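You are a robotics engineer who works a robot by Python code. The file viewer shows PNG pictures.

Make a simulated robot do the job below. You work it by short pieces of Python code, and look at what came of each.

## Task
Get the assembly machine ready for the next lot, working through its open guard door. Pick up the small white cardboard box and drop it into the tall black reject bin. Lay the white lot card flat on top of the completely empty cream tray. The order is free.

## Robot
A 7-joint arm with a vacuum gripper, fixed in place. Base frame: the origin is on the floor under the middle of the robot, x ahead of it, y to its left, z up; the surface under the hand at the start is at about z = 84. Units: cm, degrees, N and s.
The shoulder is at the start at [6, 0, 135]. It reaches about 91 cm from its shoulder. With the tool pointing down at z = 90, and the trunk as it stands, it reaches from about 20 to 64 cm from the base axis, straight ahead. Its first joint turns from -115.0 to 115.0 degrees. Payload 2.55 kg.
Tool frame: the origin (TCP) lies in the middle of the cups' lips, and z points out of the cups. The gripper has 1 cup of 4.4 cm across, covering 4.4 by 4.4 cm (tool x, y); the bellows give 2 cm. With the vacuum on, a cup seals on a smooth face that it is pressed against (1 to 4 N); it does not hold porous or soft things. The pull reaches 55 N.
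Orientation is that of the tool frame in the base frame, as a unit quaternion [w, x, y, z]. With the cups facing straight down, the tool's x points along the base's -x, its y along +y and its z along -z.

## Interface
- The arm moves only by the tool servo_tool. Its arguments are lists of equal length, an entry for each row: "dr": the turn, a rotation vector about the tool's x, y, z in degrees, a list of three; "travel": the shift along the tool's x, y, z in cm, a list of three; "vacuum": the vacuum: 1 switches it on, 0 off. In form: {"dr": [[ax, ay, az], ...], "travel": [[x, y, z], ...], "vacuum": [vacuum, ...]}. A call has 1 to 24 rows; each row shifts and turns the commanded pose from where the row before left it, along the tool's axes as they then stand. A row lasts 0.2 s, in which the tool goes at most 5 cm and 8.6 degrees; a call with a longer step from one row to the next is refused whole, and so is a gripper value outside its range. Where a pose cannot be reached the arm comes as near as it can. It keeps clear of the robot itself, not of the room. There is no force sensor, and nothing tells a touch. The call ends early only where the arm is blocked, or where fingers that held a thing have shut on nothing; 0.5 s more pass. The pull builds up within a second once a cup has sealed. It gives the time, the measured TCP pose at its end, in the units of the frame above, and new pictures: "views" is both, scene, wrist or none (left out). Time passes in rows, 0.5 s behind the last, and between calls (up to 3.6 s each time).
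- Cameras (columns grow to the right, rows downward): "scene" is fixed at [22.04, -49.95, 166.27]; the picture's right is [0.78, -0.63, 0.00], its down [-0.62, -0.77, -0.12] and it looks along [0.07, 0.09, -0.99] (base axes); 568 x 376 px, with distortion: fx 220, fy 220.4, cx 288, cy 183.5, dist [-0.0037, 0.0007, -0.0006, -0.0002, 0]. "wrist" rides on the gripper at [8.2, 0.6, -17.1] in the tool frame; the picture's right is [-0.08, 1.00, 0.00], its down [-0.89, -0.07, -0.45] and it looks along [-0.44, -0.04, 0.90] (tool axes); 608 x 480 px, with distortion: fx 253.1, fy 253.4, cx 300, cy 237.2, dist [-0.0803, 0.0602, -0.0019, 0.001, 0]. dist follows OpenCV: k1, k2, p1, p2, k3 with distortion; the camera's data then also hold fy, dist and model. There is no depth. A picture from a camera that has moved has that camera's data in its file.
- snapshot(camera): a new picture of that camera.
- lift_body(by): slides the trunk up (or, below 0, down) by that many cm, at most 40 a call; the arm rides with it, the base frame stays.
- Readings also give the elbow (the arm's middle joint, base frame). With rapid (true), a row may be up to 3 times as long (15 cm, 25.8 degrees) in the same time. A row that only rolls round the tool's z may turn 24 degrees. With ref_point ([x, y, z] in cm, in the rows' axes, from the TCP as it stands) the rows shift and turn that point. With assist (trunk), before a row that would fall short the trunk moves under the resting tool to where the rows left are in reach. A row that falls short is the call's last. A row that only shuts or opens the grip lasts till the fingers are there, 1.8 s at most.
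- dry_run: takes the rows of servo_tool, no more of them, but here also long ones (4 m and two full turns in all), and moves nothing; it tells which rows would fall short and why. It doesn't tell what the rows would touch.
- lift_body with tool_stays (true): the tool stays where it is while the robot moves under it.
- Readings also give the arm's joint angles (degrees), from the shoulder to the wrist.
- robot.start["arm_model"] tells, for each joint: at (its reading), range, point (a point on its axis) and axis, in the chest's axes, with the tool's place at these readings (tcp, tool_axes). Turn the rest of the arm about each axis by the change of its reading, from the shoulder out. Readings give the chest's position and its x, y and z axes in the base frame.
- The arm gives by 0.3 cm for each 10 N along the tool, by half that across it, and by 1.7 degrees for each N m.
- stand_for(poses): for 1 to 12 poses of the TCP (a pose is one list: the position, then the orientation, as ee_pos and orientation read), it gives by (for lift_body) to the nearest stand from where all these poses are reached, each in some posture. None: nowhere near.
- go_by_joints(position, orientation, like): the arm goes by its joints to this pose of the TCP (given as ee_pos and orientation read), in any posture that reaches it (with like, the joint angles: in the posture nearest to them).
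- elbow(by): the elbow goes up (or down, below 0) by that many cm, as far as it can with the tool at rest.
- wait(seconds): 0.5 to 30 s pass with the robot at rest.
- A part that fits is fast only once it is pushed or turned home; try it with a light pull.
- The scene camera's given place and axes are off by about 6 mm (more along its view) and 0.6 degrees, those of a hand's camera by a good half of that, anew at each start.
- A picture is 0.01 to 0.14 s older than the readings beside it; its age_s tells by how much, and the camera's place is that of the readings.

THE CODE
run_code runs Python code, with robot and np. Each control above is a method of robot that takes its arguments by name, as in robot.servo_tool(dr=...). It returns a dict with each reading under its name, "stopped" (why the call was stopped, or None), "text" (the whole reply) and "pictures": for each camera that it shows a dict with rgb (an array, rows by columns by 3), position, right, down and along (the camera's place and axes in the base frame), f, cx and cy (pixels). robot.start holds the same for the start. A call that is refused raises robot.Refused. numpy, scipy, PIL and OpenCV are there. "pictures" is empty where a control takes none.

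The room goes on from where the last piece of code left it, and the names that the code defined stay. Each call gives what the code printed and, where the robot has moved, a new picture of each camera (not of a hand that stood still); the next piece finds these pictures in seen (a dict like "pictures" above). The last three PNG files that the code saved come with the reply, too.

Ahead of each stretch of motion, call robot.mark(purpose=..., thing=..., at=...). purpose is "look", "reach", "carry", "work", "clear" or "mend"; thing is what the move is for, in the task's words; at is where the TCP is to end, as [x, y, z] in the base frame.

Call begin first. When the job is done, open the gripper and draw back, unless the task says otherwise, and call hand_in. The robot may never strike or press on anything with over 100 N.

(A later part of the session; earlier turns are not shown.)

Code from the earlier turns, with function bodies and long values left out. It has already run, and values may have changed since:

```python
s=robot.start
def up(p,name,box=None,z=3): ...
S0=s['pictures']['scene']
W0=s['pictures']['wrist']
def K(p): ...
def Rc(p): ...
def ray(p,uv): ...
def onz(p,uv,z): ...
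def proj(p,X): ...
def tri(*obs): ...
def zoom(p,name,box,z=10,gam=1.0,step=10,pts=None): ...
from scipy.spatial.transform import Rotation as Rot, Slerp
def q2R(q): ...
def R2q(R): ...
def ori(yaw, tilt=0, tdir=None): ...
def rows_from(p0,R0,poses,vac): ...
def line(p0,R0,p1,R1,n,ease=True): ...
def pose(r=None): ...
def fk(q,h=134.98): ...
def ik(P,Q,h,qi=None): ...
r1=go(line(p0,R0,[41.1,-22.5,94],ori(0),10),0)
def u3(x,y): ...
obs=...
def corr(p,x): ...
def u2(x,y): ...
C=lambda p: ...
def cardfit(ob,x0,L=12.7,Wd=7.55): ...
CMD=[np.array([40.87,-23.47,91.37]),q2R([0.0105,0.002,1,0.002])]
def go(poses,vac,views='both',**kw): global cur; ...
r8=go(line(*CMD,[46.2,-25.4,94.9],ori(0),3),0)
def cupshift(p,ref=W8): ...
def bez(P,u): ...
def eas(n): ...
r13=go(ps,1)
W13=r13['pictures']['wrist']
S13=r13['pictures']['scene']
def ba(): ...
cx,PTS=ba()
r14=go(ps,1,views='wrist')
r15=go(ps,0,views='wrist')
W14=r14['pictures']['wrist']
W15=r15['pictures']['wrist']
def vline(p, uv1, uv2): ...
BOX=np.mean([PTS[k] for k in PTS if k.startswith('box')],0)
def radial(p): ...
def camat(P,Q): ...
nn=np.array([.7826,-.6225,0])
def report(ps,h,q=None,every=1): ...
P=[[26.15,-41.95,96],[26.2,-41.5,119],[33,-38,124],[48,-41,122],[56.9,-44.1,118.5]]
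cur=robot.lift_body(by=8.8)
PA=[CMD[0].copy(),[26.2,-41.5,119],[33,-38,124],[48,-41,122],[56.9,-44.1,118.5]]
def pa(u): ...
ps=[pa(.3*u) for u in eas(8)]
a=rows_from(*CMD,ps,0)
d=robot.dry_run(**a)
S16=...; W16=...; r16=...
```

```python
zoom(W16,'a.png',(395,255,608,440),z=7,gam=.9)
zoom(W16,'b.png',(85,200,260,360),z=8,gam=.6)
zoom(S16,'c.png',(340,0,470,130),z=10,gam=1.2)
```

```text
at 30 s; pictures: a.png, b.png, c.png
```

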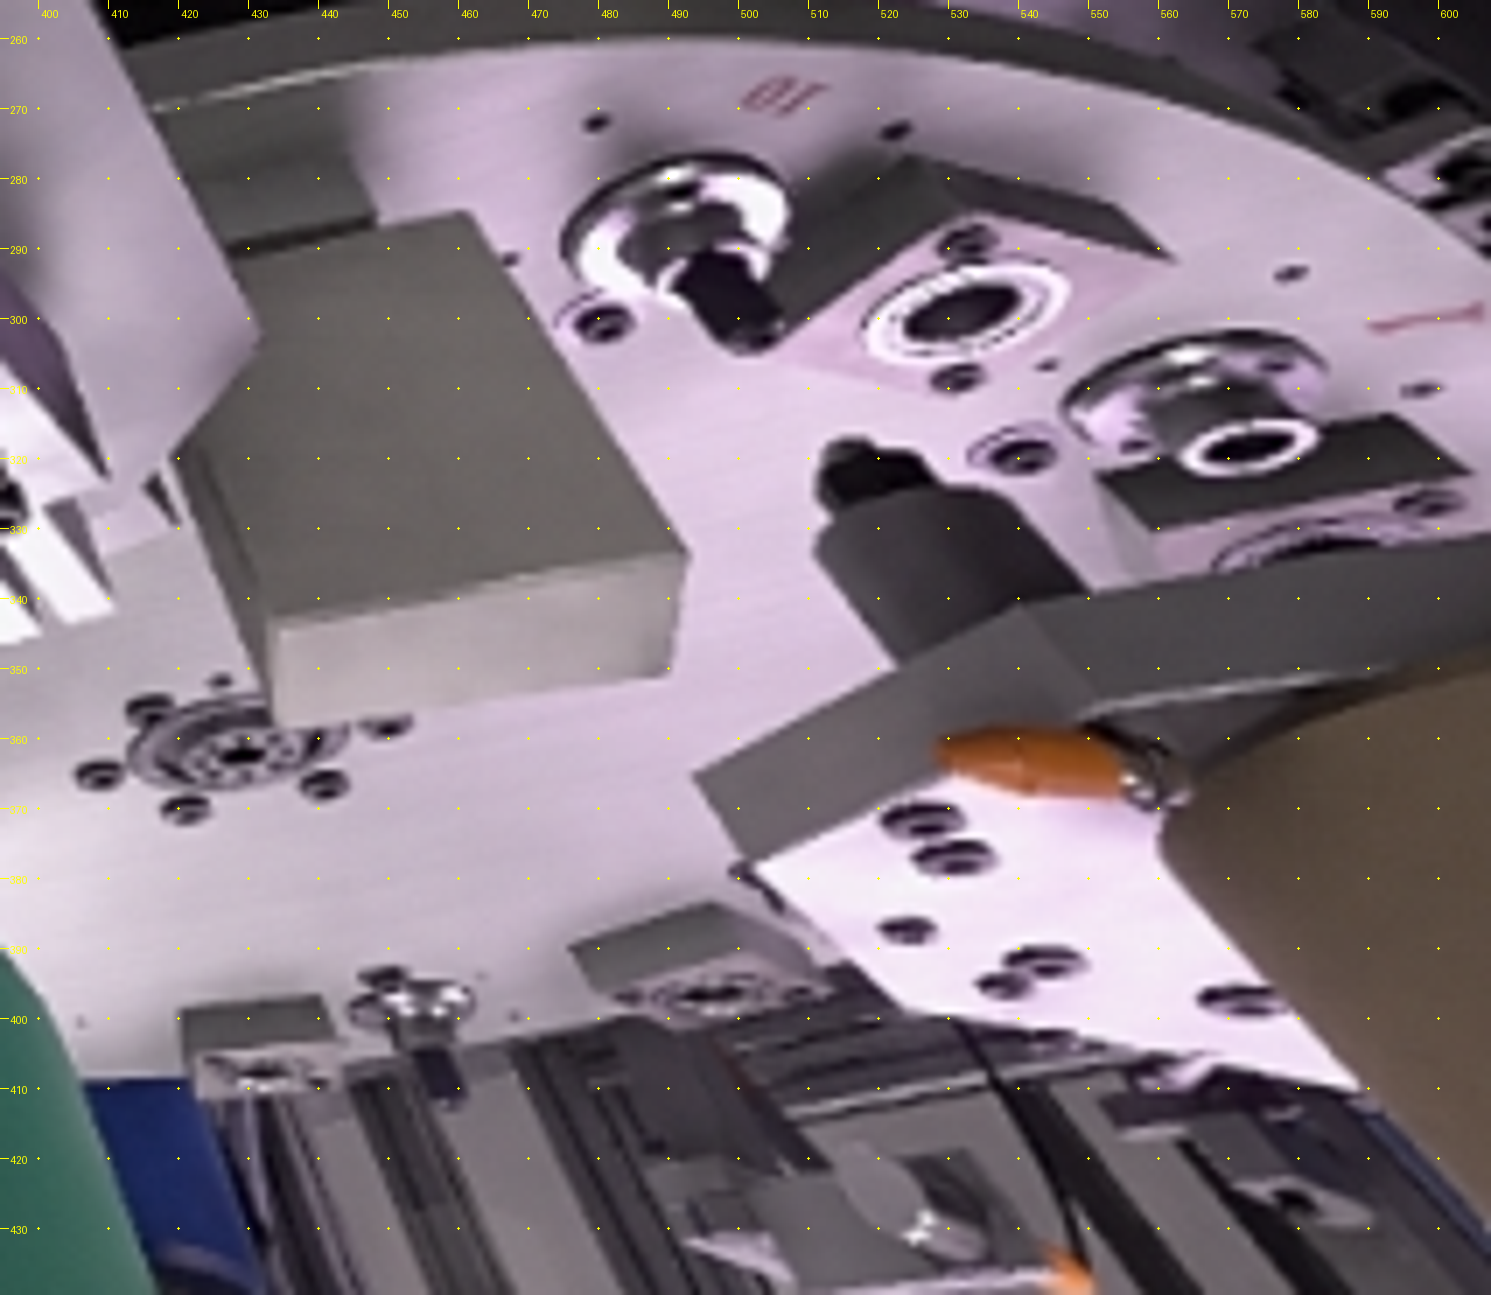

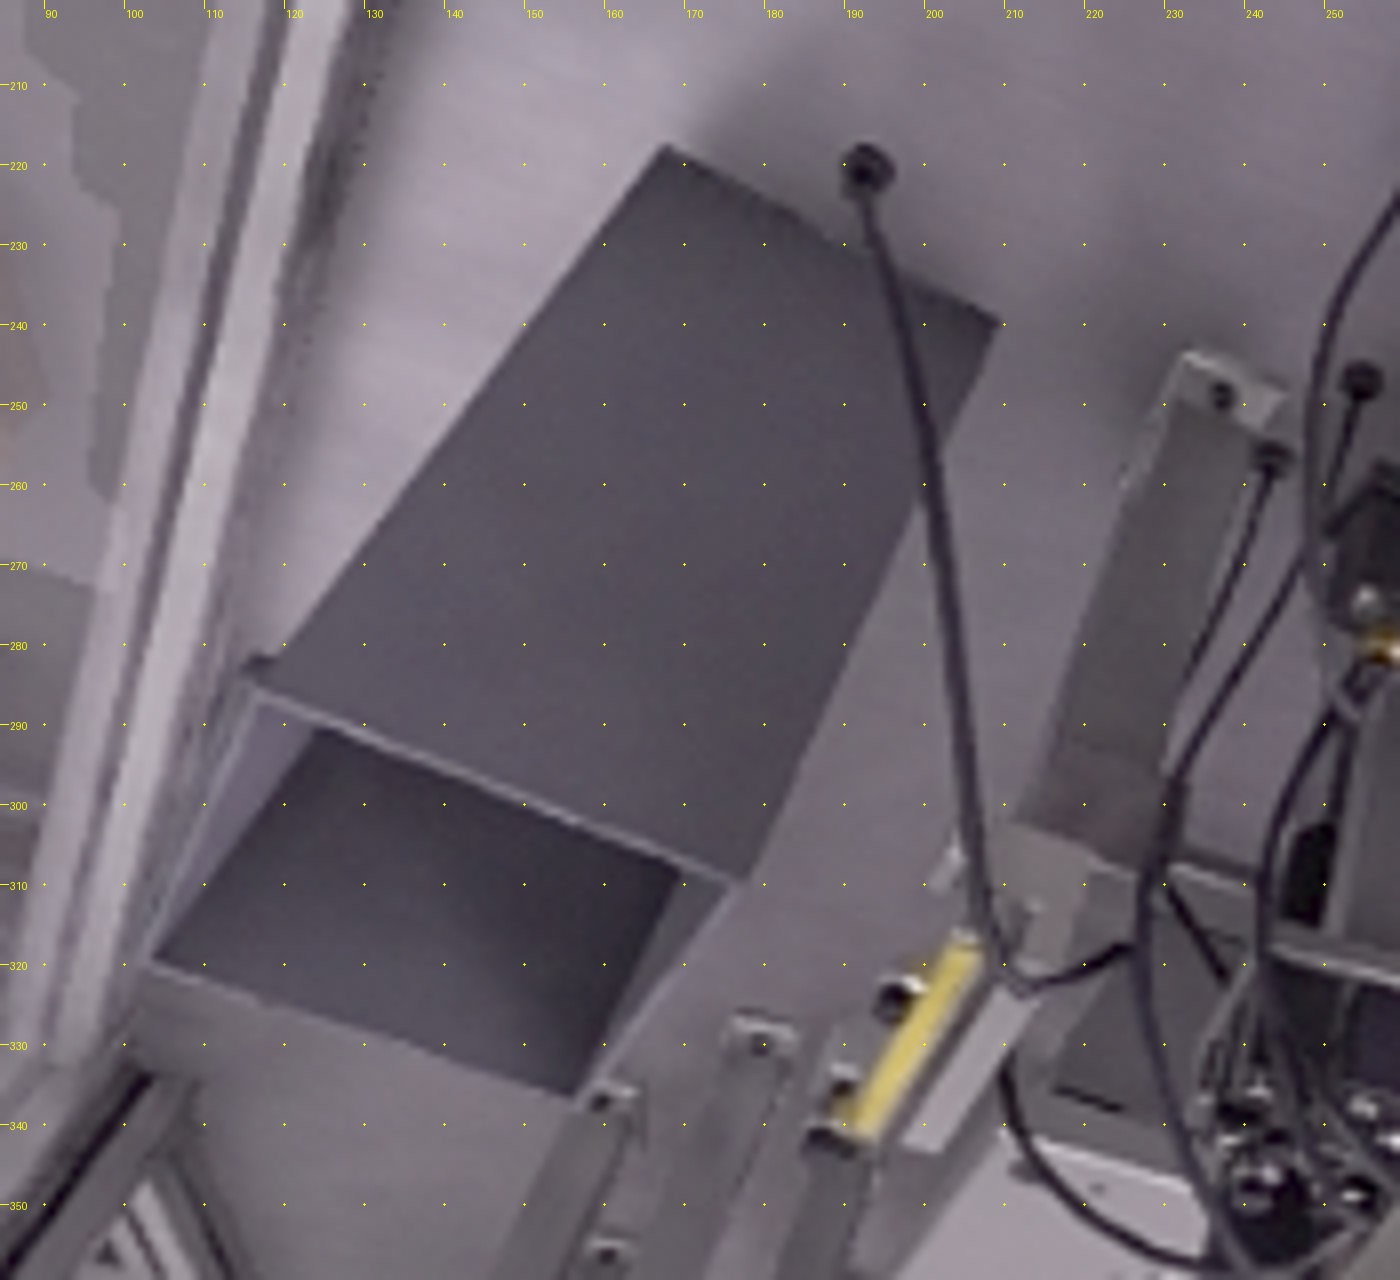

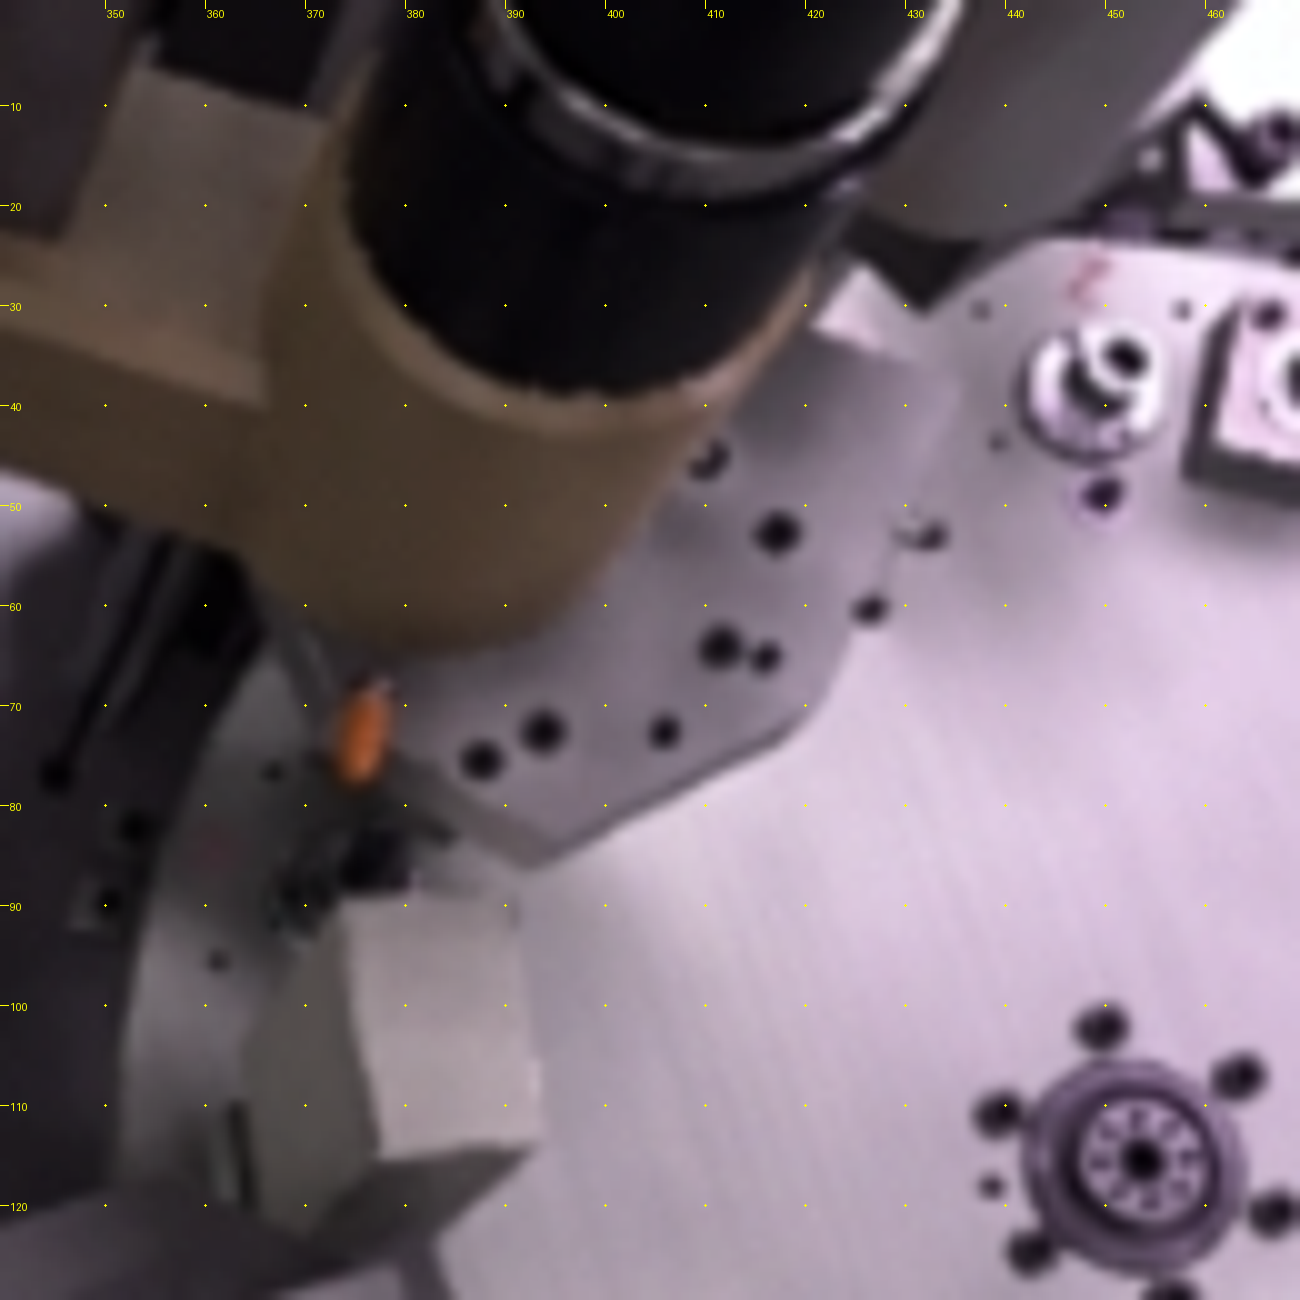

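```python
add={'box near-left(top,-y)':(433.7,343.7),'box near +y':(493,333),'box far +y':(490,350.8),'box far -y':(433.5,358.3),'dial centre':(429,362.2),
'dialhole':(479.8,272),'dialhole2':(522.6,273.1),'bin corner':(209.7,239.5),'cable hole':(193,220.5),'tablehole':u3(688,558),'hole a':u3(1043,404),'hole d':u3(1002,184),'hole c':u3(637,316),'hole b':u3(721,499),
'plate bolt1':u3(1163,747),'slide bolt':u3(1048,845),'slide bolt2':u3(1185,987),'tan foot bolt':u3(1656,62),'tan side bolt2':u3(1756,171),'tan side bolt3':u3(1620,334),'foot bolt':u3(1069,494)}
for k,v in add.items(): obs[k].append((W16,v))
obs['rim1']=[(S0,(355,265)),(W16,(177.7,309.7))]
obs['rim2']=[(S0,(325,289)),(W16,(115.3,285))]
obs['rim3']=[(S0,(353.3,327.5)),(W16,(102,320))]
obs['rim4']=[(S0,(382.7,302.3)),(W16,(157.5,337.5))]
obs['bin corner2']=[(S0,(316.5,269)),(W16,(167.5,217.3))]
obs['box0 bottom']=[(W0,(203.3,313)),(W16,(461.3,284.3)),(S0,(363.7,102.5))]
obs['press plate corner']=[(S0,(394.5,83.5)),(W16,(502,377.7)),(W0,(166,381.5))]
obs['orange tip']=[(S0,(375,78)),(W16,(528,361.5)),(W0,(184.5,370.5))]
obs['press plate bolt']=[(S0,(387.7,75.5)),(W16,(526.3,372)),(W0,(182,381.7))]
obs['yellow1']=[(S0,(359.5,244)),(W16,(205.5,317))]
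obs['yellow2']=[(S0,(383,269)),(W16,(192,341.5))]
cx,PTS=ba()
```

```text
cam [-0.02  0.3  -0.72 -0.51  0.31  0.17 -0.38  0.35  0.4   0.17 -0.19  0.11] rms 0.49
card c1 [ 43.72 -30.22  84.18] [0.11 0.1  0.12]
card c3 [ 38.68 -16.34  84.19] [0.1  0.1  0.12]
card c4 [ 34.03 -22.14  84.18] [0.09 0.09 0.12]
tray c1 [ 38.34 -37.3   86.17] [0.1  0.09 0.17]
hole a [ 36.39 -37.49  86.24] [0.1  0.09 0.16]
hole d [ 27.92 -30.86  86.2 ] [0.09 0.08 0.17]
hole e [ 29.75 -46.02  86.21] [0.12 0.13 0.17]
foot bolt [ 41.63 -40.86  85.14] [0.11 0.1  0.17]
tan foot bolt [ 48.39 -12.64  86.2 ] [0.17 0.14 0.27]
tan side bolt2 [ 49.92 -15.66  94.59] [0.14 0.1  0.18]
table hole [80.38 14.76 84.18] [0.34 0.28 0.12]
led [  8.37 -19.99  24.93] [0.3  0.24 1.24]
box near-left(top,-y) [ 54.23 -46.54 113.6 ] [0.2  0.15 0.18]
box near +y [ 57.89 -40.82 113.64] [0.22 0.13 0.19]
box far +y [ 61.7  -43.33 113.58] [0.24 0.15 0.18]
box far -y [ 57.83 -49.03 113.46] [0.23 0.17 0.2 ]
dial centre [ 77.21 -60.3  104.61] [0.33 0.25 0.24]
plate bolt1 [ 39.55 -40.09 111.  ] [0.14 0.11 0.2 ]
plate bolt2 [ 36.26 -47.13 111.15] [0.14 0.18 0.24]
slide bolt [ 37.14 -43.7  113.92] [0.13 0.13 0.18]
slide bolt2 [ 46.74 -46.57 114.03] [0.17 0.14 0.18]
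brown corner [ 44.55 -44.9  115.06] [0.17 0.17 0.22]
brown corner2 [ 39.92 -43.55 114.91] [0.14 0.15 0.2 ]
dialhole [ 60.21 -38.31 104.14] [0.24 0.13 0.23]
dialhole2 [ 65.46 -34.81 104.18] [0.27 0.14 0.23]
tablehole [ 24.22 -59.04  84.18] [0.16 0.17 0.12]
cable hole [ 21.35 -71.57  84.31] [0.21 0.32 0.35]
bin corner [ 26.56 -74.63  84.18] [0.21 0.22 0.12]
tray c2 [ 24.39 -54.9   86.36] [0.16 0.25 0.41]
tray c3 [ 13.9  -46.62  86.14] [0.15 0.17 0.25]
tray c4 [ 27.6  -28.99  86.43] [0.13 0.14 0.63]
hole b [ 24.18 -53.07  86.2 ] [0.15 0.15 0.18]
hole c [ 15.76 -46.41  86.2 ] [0.13 0.14 0.17]
tan top bolt b [ 51.78 -13.77 120.69] [0.28 0.17 0.27]
tan side bolt [ 49.9  -15.65 111.59] [0.27 0.15 0.36]
k1 [ 44.   -31.87  84.2 ] [0.1  0.1  0.12]
k3 [ 42.26 -17.08  84.19] [0.1  0.11 0.12]
k4 [ 36.24 -21.75  84.19] [0.09 0.08 0.12]
tan side bolt3 [ 52.02 -20.17  94.59] [0.2  0.1  0.23]
rim1 [ 26.49 -74.35 104.16] [0.21 0.27 0.24]
rim2 [ 16.02 -73.97 104.15] [0.21 0.27 0.24]
rim3 [ 15.76 -86.5  104.07] [0.26 0.37 0.27]
rim4 [ 26.06 -86.63 104.03] [0.25 0.32 0.26]
bin corner2 [ 16.17 -74.21  84.22] [0.23 0.35 0.43]
box0 bottom [ 57.98 -40.88 105.85] [0.28 0.15 0.25]
press plate corner [ 60.61 -43.45 117.05] [0.21 0.15 0.17]
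orange tip [ 57.64 -39.5  117.46] [0.21 0.13 0.17]
press plate bolt [ 60.58 -40.93 117.2 ] [0.21 0.14 0.17]
yellow1 [ 30.75 -70.22 106.11] [0.21 0.31 0.26]
yellow2 [ 31.51 -79.   106.38] [0.23 0.27 0.23]
at 30 s; pictures: none, as the robot has not moved
```

```python
cw=C(W16);cs=C(S0);c0=C(W0)
PP=[onz(cw,(595,350),117.05),onz(cw,(552,355.7),117.05),onz(cw,(502,377.7),117.05),onz(cw,(523,398.5),117.05),onz(cw,(590,410),117.05)]
print('press plate',np.round(PP,1), onz(cs,(419.5,71),117.05).round(1),onz(cs,(373,72),117.05).round(1))
for z in (114.5,115,115.5): print(z,onz(cw,(493.5,365),z).round(1),onz(cw,(541,341),z).round(1))
print('rail ends',tri((cs,(379,126)),(c0,(130,323.3)),(cw,(410.5,341.5))),tri((cs,(382,135)),(c0,(112,321)),(cw,(394.5,346.8))))
SP=[onz(cs,uv,110.6) for uv in [(307,132),(356,117.5),(370,123),(382,124),(387,135),(382,141),(369,158.5),(314,170.5)]]
print('slide plate',np.round(SP,1)); print(onz(cw,(432,302),110.3).round(1),onz(cw,(418.5,319.5),110.6).round(1),onz(c0,(167.5,303),110.6).round(1),onz(c0,(161,306.5),110.6).round(1),onz(c0,(146,324.5),110.6).round(1))
# press cylinder: tangent directions
az=lambda p,uv:(lambda o,d:(o[:2],np.degrees(np.arctan2(d[1],d[0]))))(*ray(p,uv))
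for nme,p,uv in [('S left',cs,(368,22)),('S left2',cs,(376,4)),('S right',cs,(400,56)),('S right2',cs,(420,29)),('S black right',cs,(430,13)),('W16',cw,(566,384)),('W16b',cw,(604,423)),('W0',c0,(197,395)),('W0b',c0,(178,448))]: print(nme,az(p,uv))
print('punch',tri((cw,(517,321)),(c0,(214,358)),(cs,(376.5,86))))
```

```text
press plate [[ 60.2 -34.9 117. ]
 [ 59.2 -37.7 117. ]
 [ 61.  -43.6 117. ]
 [ 68.7 -45.2 117. ]
 [ 76.  -41.7 117. ]] [ 67.5 -44.9 117. ] [ 58.5 -38.  117. ]
114.5 [ 63.8 -44.6 114.5] [ 61.9 -38.  114.5]
115 [ 62.5 -44.1 115. ] [ 60.7 -37.8 115. ]
115.5 [ 61.2 -43.7 115.5] [ 59.4 -37.6 115.5]
rail ends (array([ 53.23, -48.92, 112.57]), [0.01, 0.07, 0.06]) (array([ 52.29, -51.11, 112.74]), [0.14, 0.06, 0.13])
slide plate [[ 38.4 -38.1 110.6]
 [ 51.1 -43.3 110.6]
 [ 53.  -46.8 110.6]
 [ 55.4 -49.  110.6]
 [ 54.4 -52.1 110.6]
 [ 52.3 -52.5 110.6]
 [ 46.5 -53.8 110.6]
 [ 33.3 -47.2 110.6]]
[ 51.7 -43.3 110.3] [ 53.  -46.6 110.6] [ 51.3 -43.2 110.6] [ 51.9 -44.5 110.6] [ 55.5 -48.3 110.6]
S left (array([ 21.77909319, -50.23601862]), np.float64(27.27608420949248))
S left2 (array([ 21.77909319, -50.23601862]), np.float64(27.240798269951053))
S right (array([ 21.77909319, -50.23601862]), np.float64(14.098079541428701))
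S right2 (array([ 21.77909319, -50.23601862]), np.float64(14.12017723292369))
S black right (array([ 21.77909319, -50.23601862]), np.float64(14.483394003502681))
W16 (array([ 23.12826199, -31.41569285]), np.float64(-11.004383500083199))
W16b (array([ 23.12826199, -31.41569285]), np.float64(-10.824238939597846))
W0 (array([ 27.20729397, -20.79838723]), np.float64(-27.166204070476265))
W0b (array([ 27.20729397, -20.79838723]), np.float64(-27.020976614834474))
punch (array([ 62.38, -39.11, 111.  ]), [0.49, 0.95, 1.42])
at 30 s; pictures: none, as the robot has not moved
```

```python
def sd_poly(P,poly):
    poly=np.array(poly,float);a=poly;b=np.roll(poly,-1,0);e=b-a
    w=P[:,None,:2]-a[None];t=np.clip((w*e).sum(-1)/(e*e).sum(-1),0,1)
    d=np.linalg.norm(w-t[...,None]*e,axis=-1).min(1)
    y=P[:,None,1];x=P[:,None,0]
    with np.errstate(all='ignore'): ins=(((a[:,1]>y)!=(b[:,1]>y))&(x<a[:,0]+(y-a[:,1])*e[:,0]/e[:,1])).sum(1)%2==1
    return np.where(ins,-d,d)
def ext(d,P,z0,z1):
    dz=np.maximum(z0-P[:,2],P[:,2]-z1);return np.minimum(np.maximum(d,dz),0)+np.hypot(np.maximum(d,0),np.maximum(dz,0))
prism=lambda poly,z0,z1:(lambda P:ext(sd_poly(P,poly),P,z0,z1))
cyl=lambda c,r,z0,z1:(lambda P:ext(np.linalg.norm(P[:,:2]-c,axis=1)-r,P,z0,z1))
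RIM=np.array([PTS['rim%d'%i][:2] for i in (1,2,3,4)])
OB={'press plate':prism([(60.5,-33),(58.8,-37.8),(60.7,-43.55),(68,-45.1),(76,-41.7),(70,-28)],115.5,117.1),
'orange':prism([(57.1,-39.4),(58,-39.9),(60,-36.5),(59,-36)],116.9,118.2),
'press cyl':cyl([64.6,-34.05],5.3,117,170),'punch':cyl([62.8,-38.7],1.7,104,116),
'press col':prism([(49.5,-13.7),(53.3,-21.7),(56,-21.5),(60.5,-32),(67,-29),(60,-9)],84,121),
'slide plate':prism([(38.4,-38.1),(51.5,-43.2),(53,-46.6),(55.5,-48.5),(54.4,-52.1),(46.5,-53.8),(33.3,-47.2)],109.7,110.8),
'rails':prism([(46.5,-45.3),(53.4,-48.7),(52.3,-51.3),(45.5,-48.3)],110,112.9),
'slide':prism([(36.3,-41.5),(48,-45.4),(47,-48.6),(33,-46)],110,116),
'post':prism([(9.5,-49),(9.3,-58.7),(8.5,-120),(4,-120),(2,-47),(-30,-47),(-30,-40),(7.5,-42.5)],84,200),
'bin':lambda P:ext(np.abs(sd_poly(P,RIM)+.15)-.15,P,84,104.15),
'yellow':prism([(29.5,-68),(29.8,-80),(45,-80),(45,-62),(35,-62)],84,108)}
def toolpts(P,Q):
    pts=[];r=[]
    for a in np.linspace(0,2*np.pi,16,endpoint=False):
        pts.append([2*np.cos(a),2*np.sin(a),-.2]);r.append(.25)
        pts.append([1.3*np.cos(a),1.3*np.sin(a),-1.4]);r.append(.55)
    for z in np.arange(2,22,1.): pts.append([0,0,-z]);r.append(1.0 if z<7 else 2.2 if z<13 else 3.8)
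    pts+= [[0,0,-27.3],[8.2,.6,-17.6]];r+=[5.6,2.4]
    return np.array(P)+Q.apply(pts),np.array(r)
def clear(pts,r=0):
    d={k:float((f(pts)-r).min()) for k,f in OB.items()};return sorted([(round(v,1),k) for k,v in d.items()])[:2]
BOX=np.mean([PTS[k] for k in PTS if k.startswith('box ')],0);print(BOX)
TD=radial(BOX)
for t in (13,13.5,14,14.5,15,16,17):
    Q=ori(-54,t,TD);G=BOX+[.11,-.1,-.3];pre=G-Q.apply([0,0,4])
    q,e=ik(G,Q,143.6)
    ps=line(*CMD,pre,Q,12)+line(pre,Q,G,Q,4)
    print(t,q.round(1),round(e,2),robot.dry_run(**rows_from(*CMD,ps,0))['text'])
```

```text
[ 57.91159498 -44.92846437 113.57131875]
13 [ 40.9  81.8 -12.8  42.8  -0.   55.   13.1] 0.48 every row is in reach
13.5 [ 40.9  82.1 -12.8  42.1  -0.   55.   13.1] 0.2 every row is in reach
14 [40.9 78.  -4.  37.1 -0.  54.9 13.1] 0.0 every row is in reach
14.5 [40.9 77.  -4.  39.1 -0.  53.4 13.1] 0.0 every row is in reach
15 [40.9 76.1 -4.  41.  -0.  51.9 13.1] 0.0 every row is in reach
16 [40.9 74.6 -4.  44.4 -0.  49.  13.1] 0.0 every row is in reach
17 [40.9 73.2 -4.  47.4 -0.  46.4 13.1] 0.0 every row is in reach
at 30 s; pictures: scene, wrist
```

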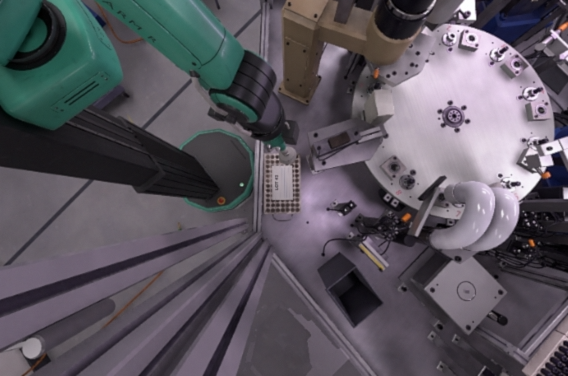

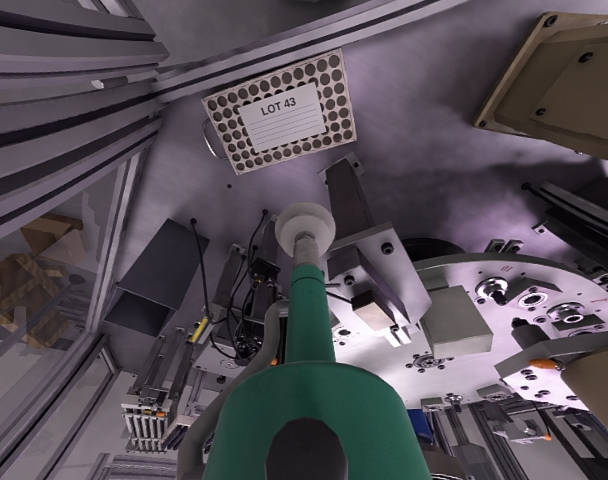

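```python
QG=ori(-54,14,TD)
P=[CMD[0].copy(),[33,-35.5,118.3],[50,-38.5,118],[56.2,-44.0,116.4]]
sl=Slerp([0,1],Rot.concatenate([CMD[1],QG]))
ps=[(bez(P,u),sl(u)) for u in eas(12)]
cl=[clear(*toolpts(*p)) for p in ps];print(cl)
report(ps,143.6,every=2)
d=robot.dry_run(**rows_from(*CMD,ps,0));print(d['text'])
if 'every row' in d['text'] and min(c[0][0] for c in cl)>1.5:
    robot.mark(purpose='reach',thing='small white cardboard box',at=[57.9,-44.9,113.4])
    r17=go(ps,0);W17=r17['pictures']['wrist'];S17=r17['pictures']['scene']
    bk=[k for k in PTS if k.startswith('box')]+['press plate corner','orange tip']
    zoom(W17,'a.png',(190,90,450,310),z=6,gam=1.0,pts=proj(C(W17),[PTS[k] for k in bk]))
    zoom(S17,'b.png',(280,0,470,150),z=7,gam=.9)
```

```text
[[(3.5, 'slide'), (6.4, 'slide plate')], [(3.2, 'slide'), (6.5, 'slide plate')], [(2.6, 'slide'), (6.5, 'slide plate')], [(2.0, 'slide'), (6.4, 'slide plate')], [(2.4, 'slide'), (6.4, 'slide plate')], [(3.2, 'slide'), (6.4, 'slide plate')], [(3.5, 'slide'), (6.5, 'slide plate')], [(3.6, 'slide'), (5.9, 'rails')], [(3.5, 'orange'), (3.6, 'slide')], [(2.1, 'orange'), (3.9, 'press plate')], [(2.0, 'orange'), (2.8, 'press plate')], [(2.2, 'press plate'), (2.3, 'orange')]]
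0 [ 30.3 -40.1 115.4] [ 59.  38.  -4. 114.  -0.  20.  -8.] 0.0 wr [ 27. -35. 142.] cam [ 24. -31. 130.] top 159 [[456.0, 346.0], [141.0, 309.0]]
2 [ 33.  -38.6 116.5] [ 55.  37.  -4. 114.  -0.  21.  -4.] 0.0 wr [ 30. -34. 143.] cam [ 26. -29. 131.] top 160 [[431.0, 334.0], [128.0, 306.0]]
4 [ 38.4 -38.  117.4] [ 49.  39.  -4. 107.  -1.  25.   3.] 0.0 wr [ 35. -33. 144.] cam [ 32. -29. 132.] top 162 [[399.0, 315.0], [98.0, 297.0]]
6 [ 45.5 -39.  117.5] [44. 46. -4. 93. -1. 32.  9.] 0.0 wr [ 41. -35. 144.] cam [ 38. -30. 132.] top 162 [[365.0, 289.0], [50.0, 284.0]]
8 [ 51.7 -41.2 117.2] [42. 56. -4. 74. -1. 40. 12.] 0.0 wr [ 47. -37. 144.] cam [ 45. -32. 132.] top 159 [[334.0, 259.0], [-12.0, 272.0]]
10 [ 55.4 -43.3 116.6] [41. 65. -4. 58. -0. 48. 13.] 0.0 wr [ 50. -39. 143.] cam [ 48. -34. 131.] top 155 [[317.0, 234.0], [-73.0, 263.0]]
11 [ 56.2 -44.  116.4] [41. 67. -4. 52.  0. 50. 13.] 0.0 wr [ 51. -40. 143.] cam [ 49. -35. 131.] top 153 [[314.0, 226.0], [-92.0, 260.0]]
every row is in reach
time_s: 31.6
ee_pos: [32.03, -38.74, 116.39]
orientation: [0.097, 0.426, 0.898, -0.055]
joint angles: [55.7, 27.6, 12.7, 105.4, 0.1, 21.5, -5.1]
elbow: [17.38, -16.59, 167.09]
joints allow a turn about the tool's z of: [170.0, -160.0]
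trunk travel left (down, up): [-98.7, 0.3]
chest position: [-0.35, 0.1, 143.5]
chest axes: [[1.0, 0.0, 0.0029], [0.0, 1.0, -0.0004], [-0.0029, 0.0004, 1.0]]
stopped in row 5: the arm was blocked; the commanded pose is now the measured one
STOPPED stopped in row 5: the arm was blocked; the commanded pose is now the measured one
off [0. 0. 0.] [0. 0. 0.]
at 32 s; pictures: scene, wrist, a.png, b.png
```

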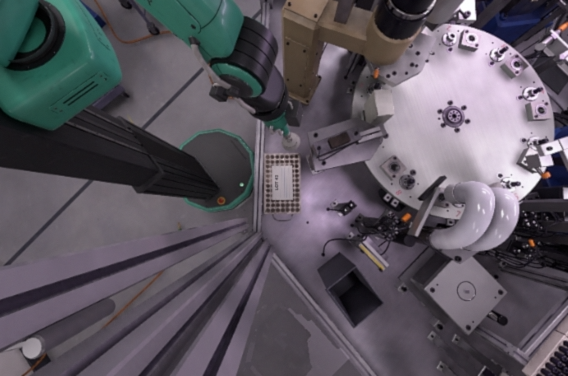

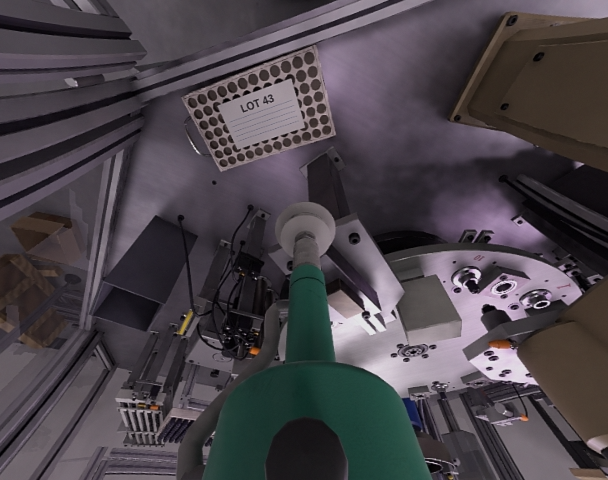

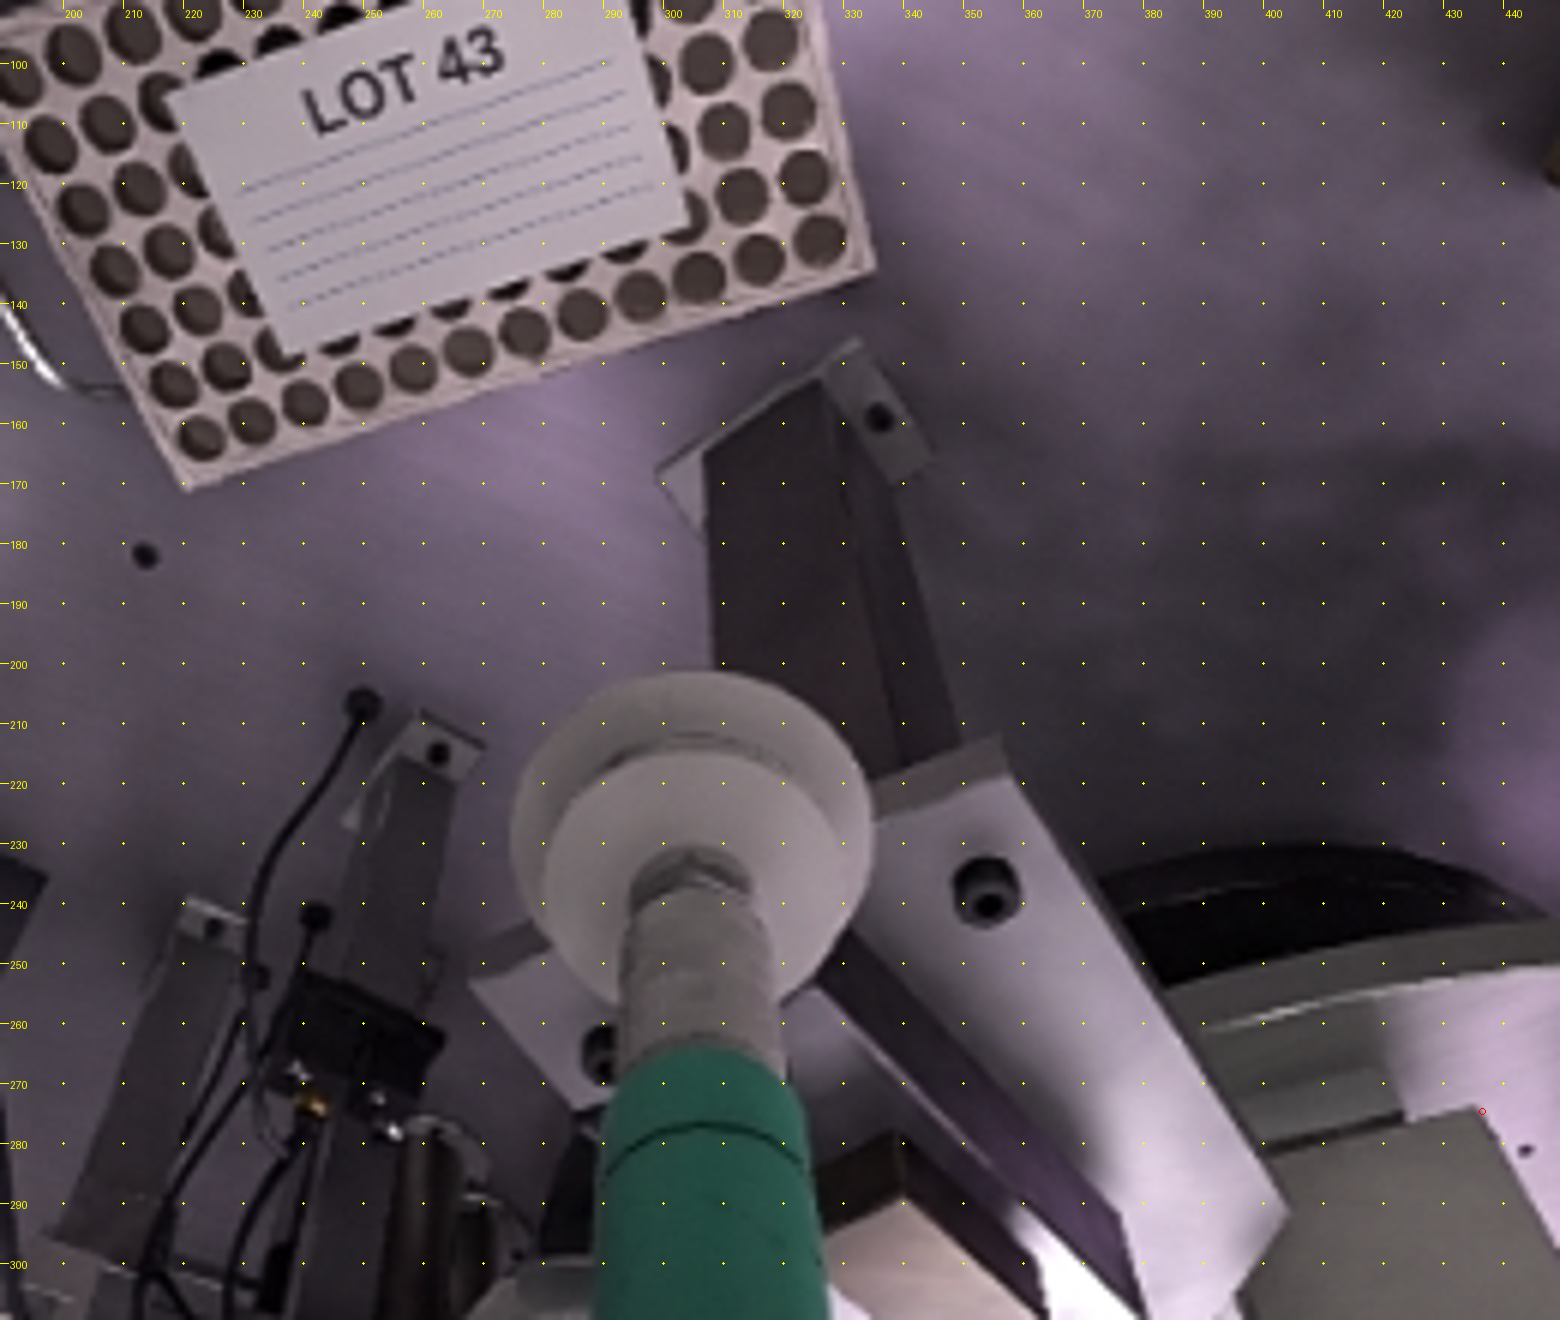

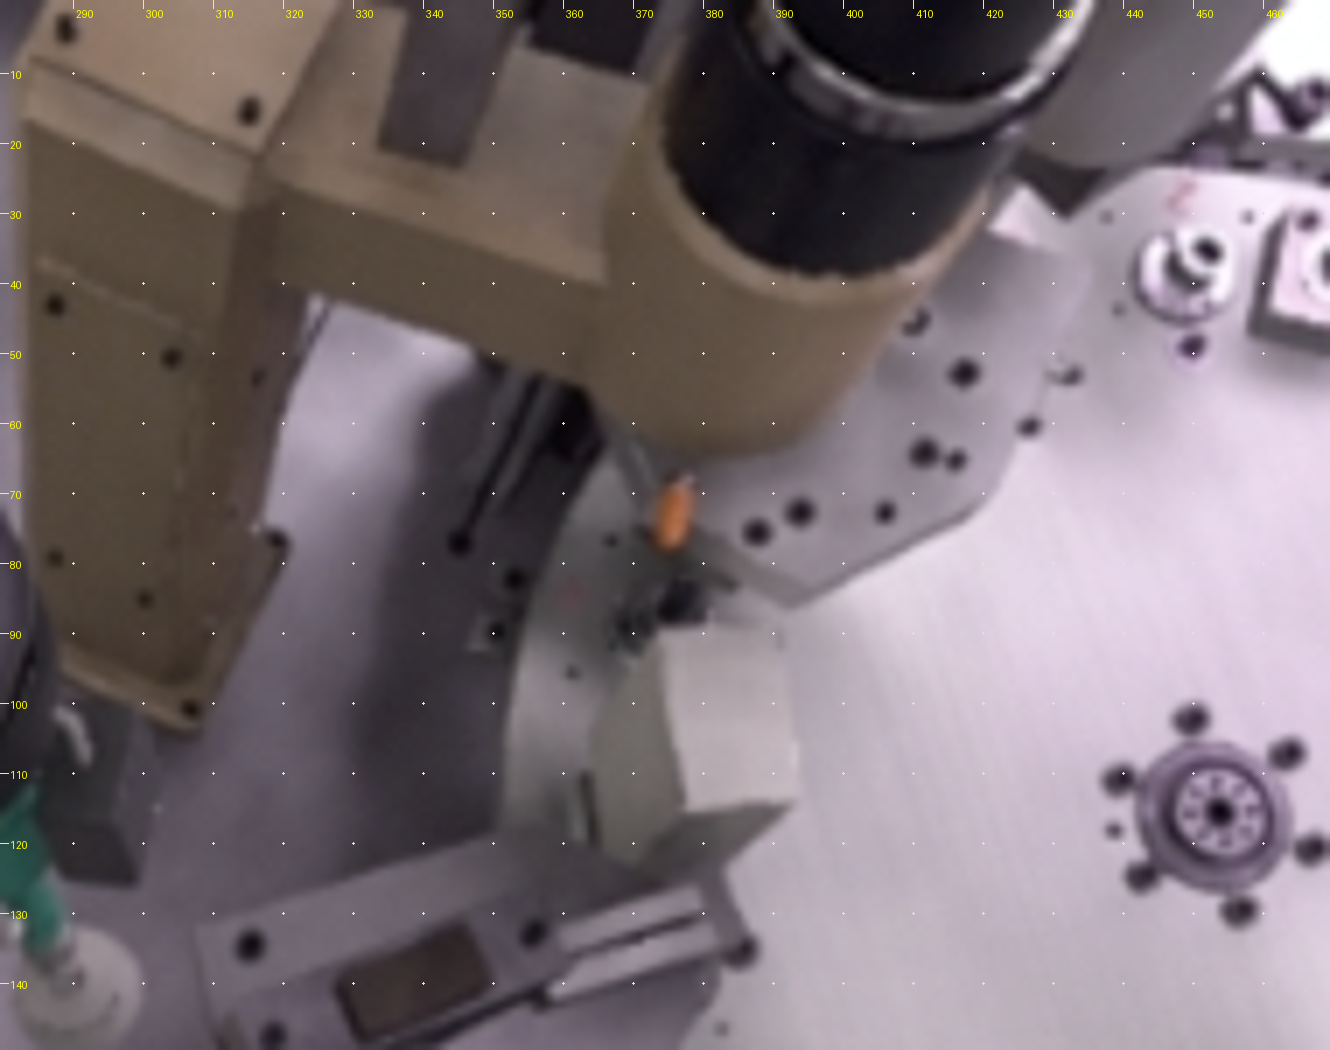

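```python
for r in (r16,r17,r13,r8,r1,s):
    pts=fk(r['joint angles'],r['chest position'][2])[2]
    print(r['ee_pos'],[(round(float(p@nn),1),round(float(p[2]),1)) for p in pts[2:6]])
print('sill outer/inner n',[round(onz(C(S0),uv,88.2)@nn,1) for uv in [(256,115),(265,115),(253,220),(261,220)]])
pts=fk(r17['joint angles'],143.5)[2]+[-.3,0,0]
ax=np.linspace(pts[4],pts[5],8)
zoom(S17,'a.png',(0,0,330,200),z=5,gam=.8,pts=proj(C(S17),ax),step=20)
print(np.c_[ax.round(1),proj(C(S17),ax).round(0)])
pts=fk(r13['joint angles'],135)[2]
ax=np.r_[pts[1:4],np.linspace(pts[4],pts[5],5)]
zoom(S13,'b.png',(0,0,330,220),z=5,gam=.8,pts=proj(C(S13),ax),step=20)
print(np.c_[ax.round(1),proj(C(S13),ax).round(0)])
zoom(W17,'c.png',(0,280,608,480),z=3,gam=.7,step=20)
```

```text
[29.63, -40.59, 115.11] [(12.0, 157.2), (24.3, 166.3), (32.3, 159.8), (43.2, 141.8)]
[32.03, -38.74, 116.39] [(11.6, 157.4), (23.9, 167.1), (32.2, 160.7), (43.8, 143.0)]
[26.2, -42.16, 88.95] [(17.1, 142.5), (31.6, 143.2), (38.4, 135.6), (46.7, 116.2)]
[46.18, -25.28, 95.07] [(17.4, 144.1), (32.9, 147.8), (41.0, 140.9), (51.8, 122.3)]
[41.0, -22.6, 94.21] [(16.4, 145.3), (31.8, 150.0), (38.6, 141.8), (46.1, 121.6)]
[34.99, -21.11, 122.93] [(7.4, 150.4), (12.6, 165.7), (22.9, 162.8), (40.5, 150.4)]
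sill outer/inner n [np.float64(37.1), np.float64(40.4), np.float64(36.3), np.float64(39.1)]
[[  21.9  -23.8  160.7 -162.  -358. ]
 [  22.9  -25.2  158.2  -16.  -206. ]
 [  23.8  -26.7  155.6   69.  -119. ]
 [  24.8  -28.1  153.1  126.   -61. ]
 [  25.8  -29.5  150.6  168.   -18. ]
 [  26.8  -31.   148.   200.    14. ]
 [  27.7  -32.4  145.5  225.    39. ]
 [  28.7  -33.8  143.   245.    60. ]]
[[  6.   -0.  135.   10.   22. ]
 [ 12.  -12.4 142.5  28.   15. ]
 [ 19.  -26.9 143.3 140.   64. ]
 [ 22.3 -33.7 135.6 219.  118. ]
 [ 23.3 -35.8 130.8 240.  135. ]
 [ 24.3 -37.8 125.9 256.  148. ]
 [ 25.3 -39.9 121.1 269.  159. ]
 [ 26.3 -42.  116.2 280.  168. ]]
at 32 s; pictures: a.png, b.png, c.png
```

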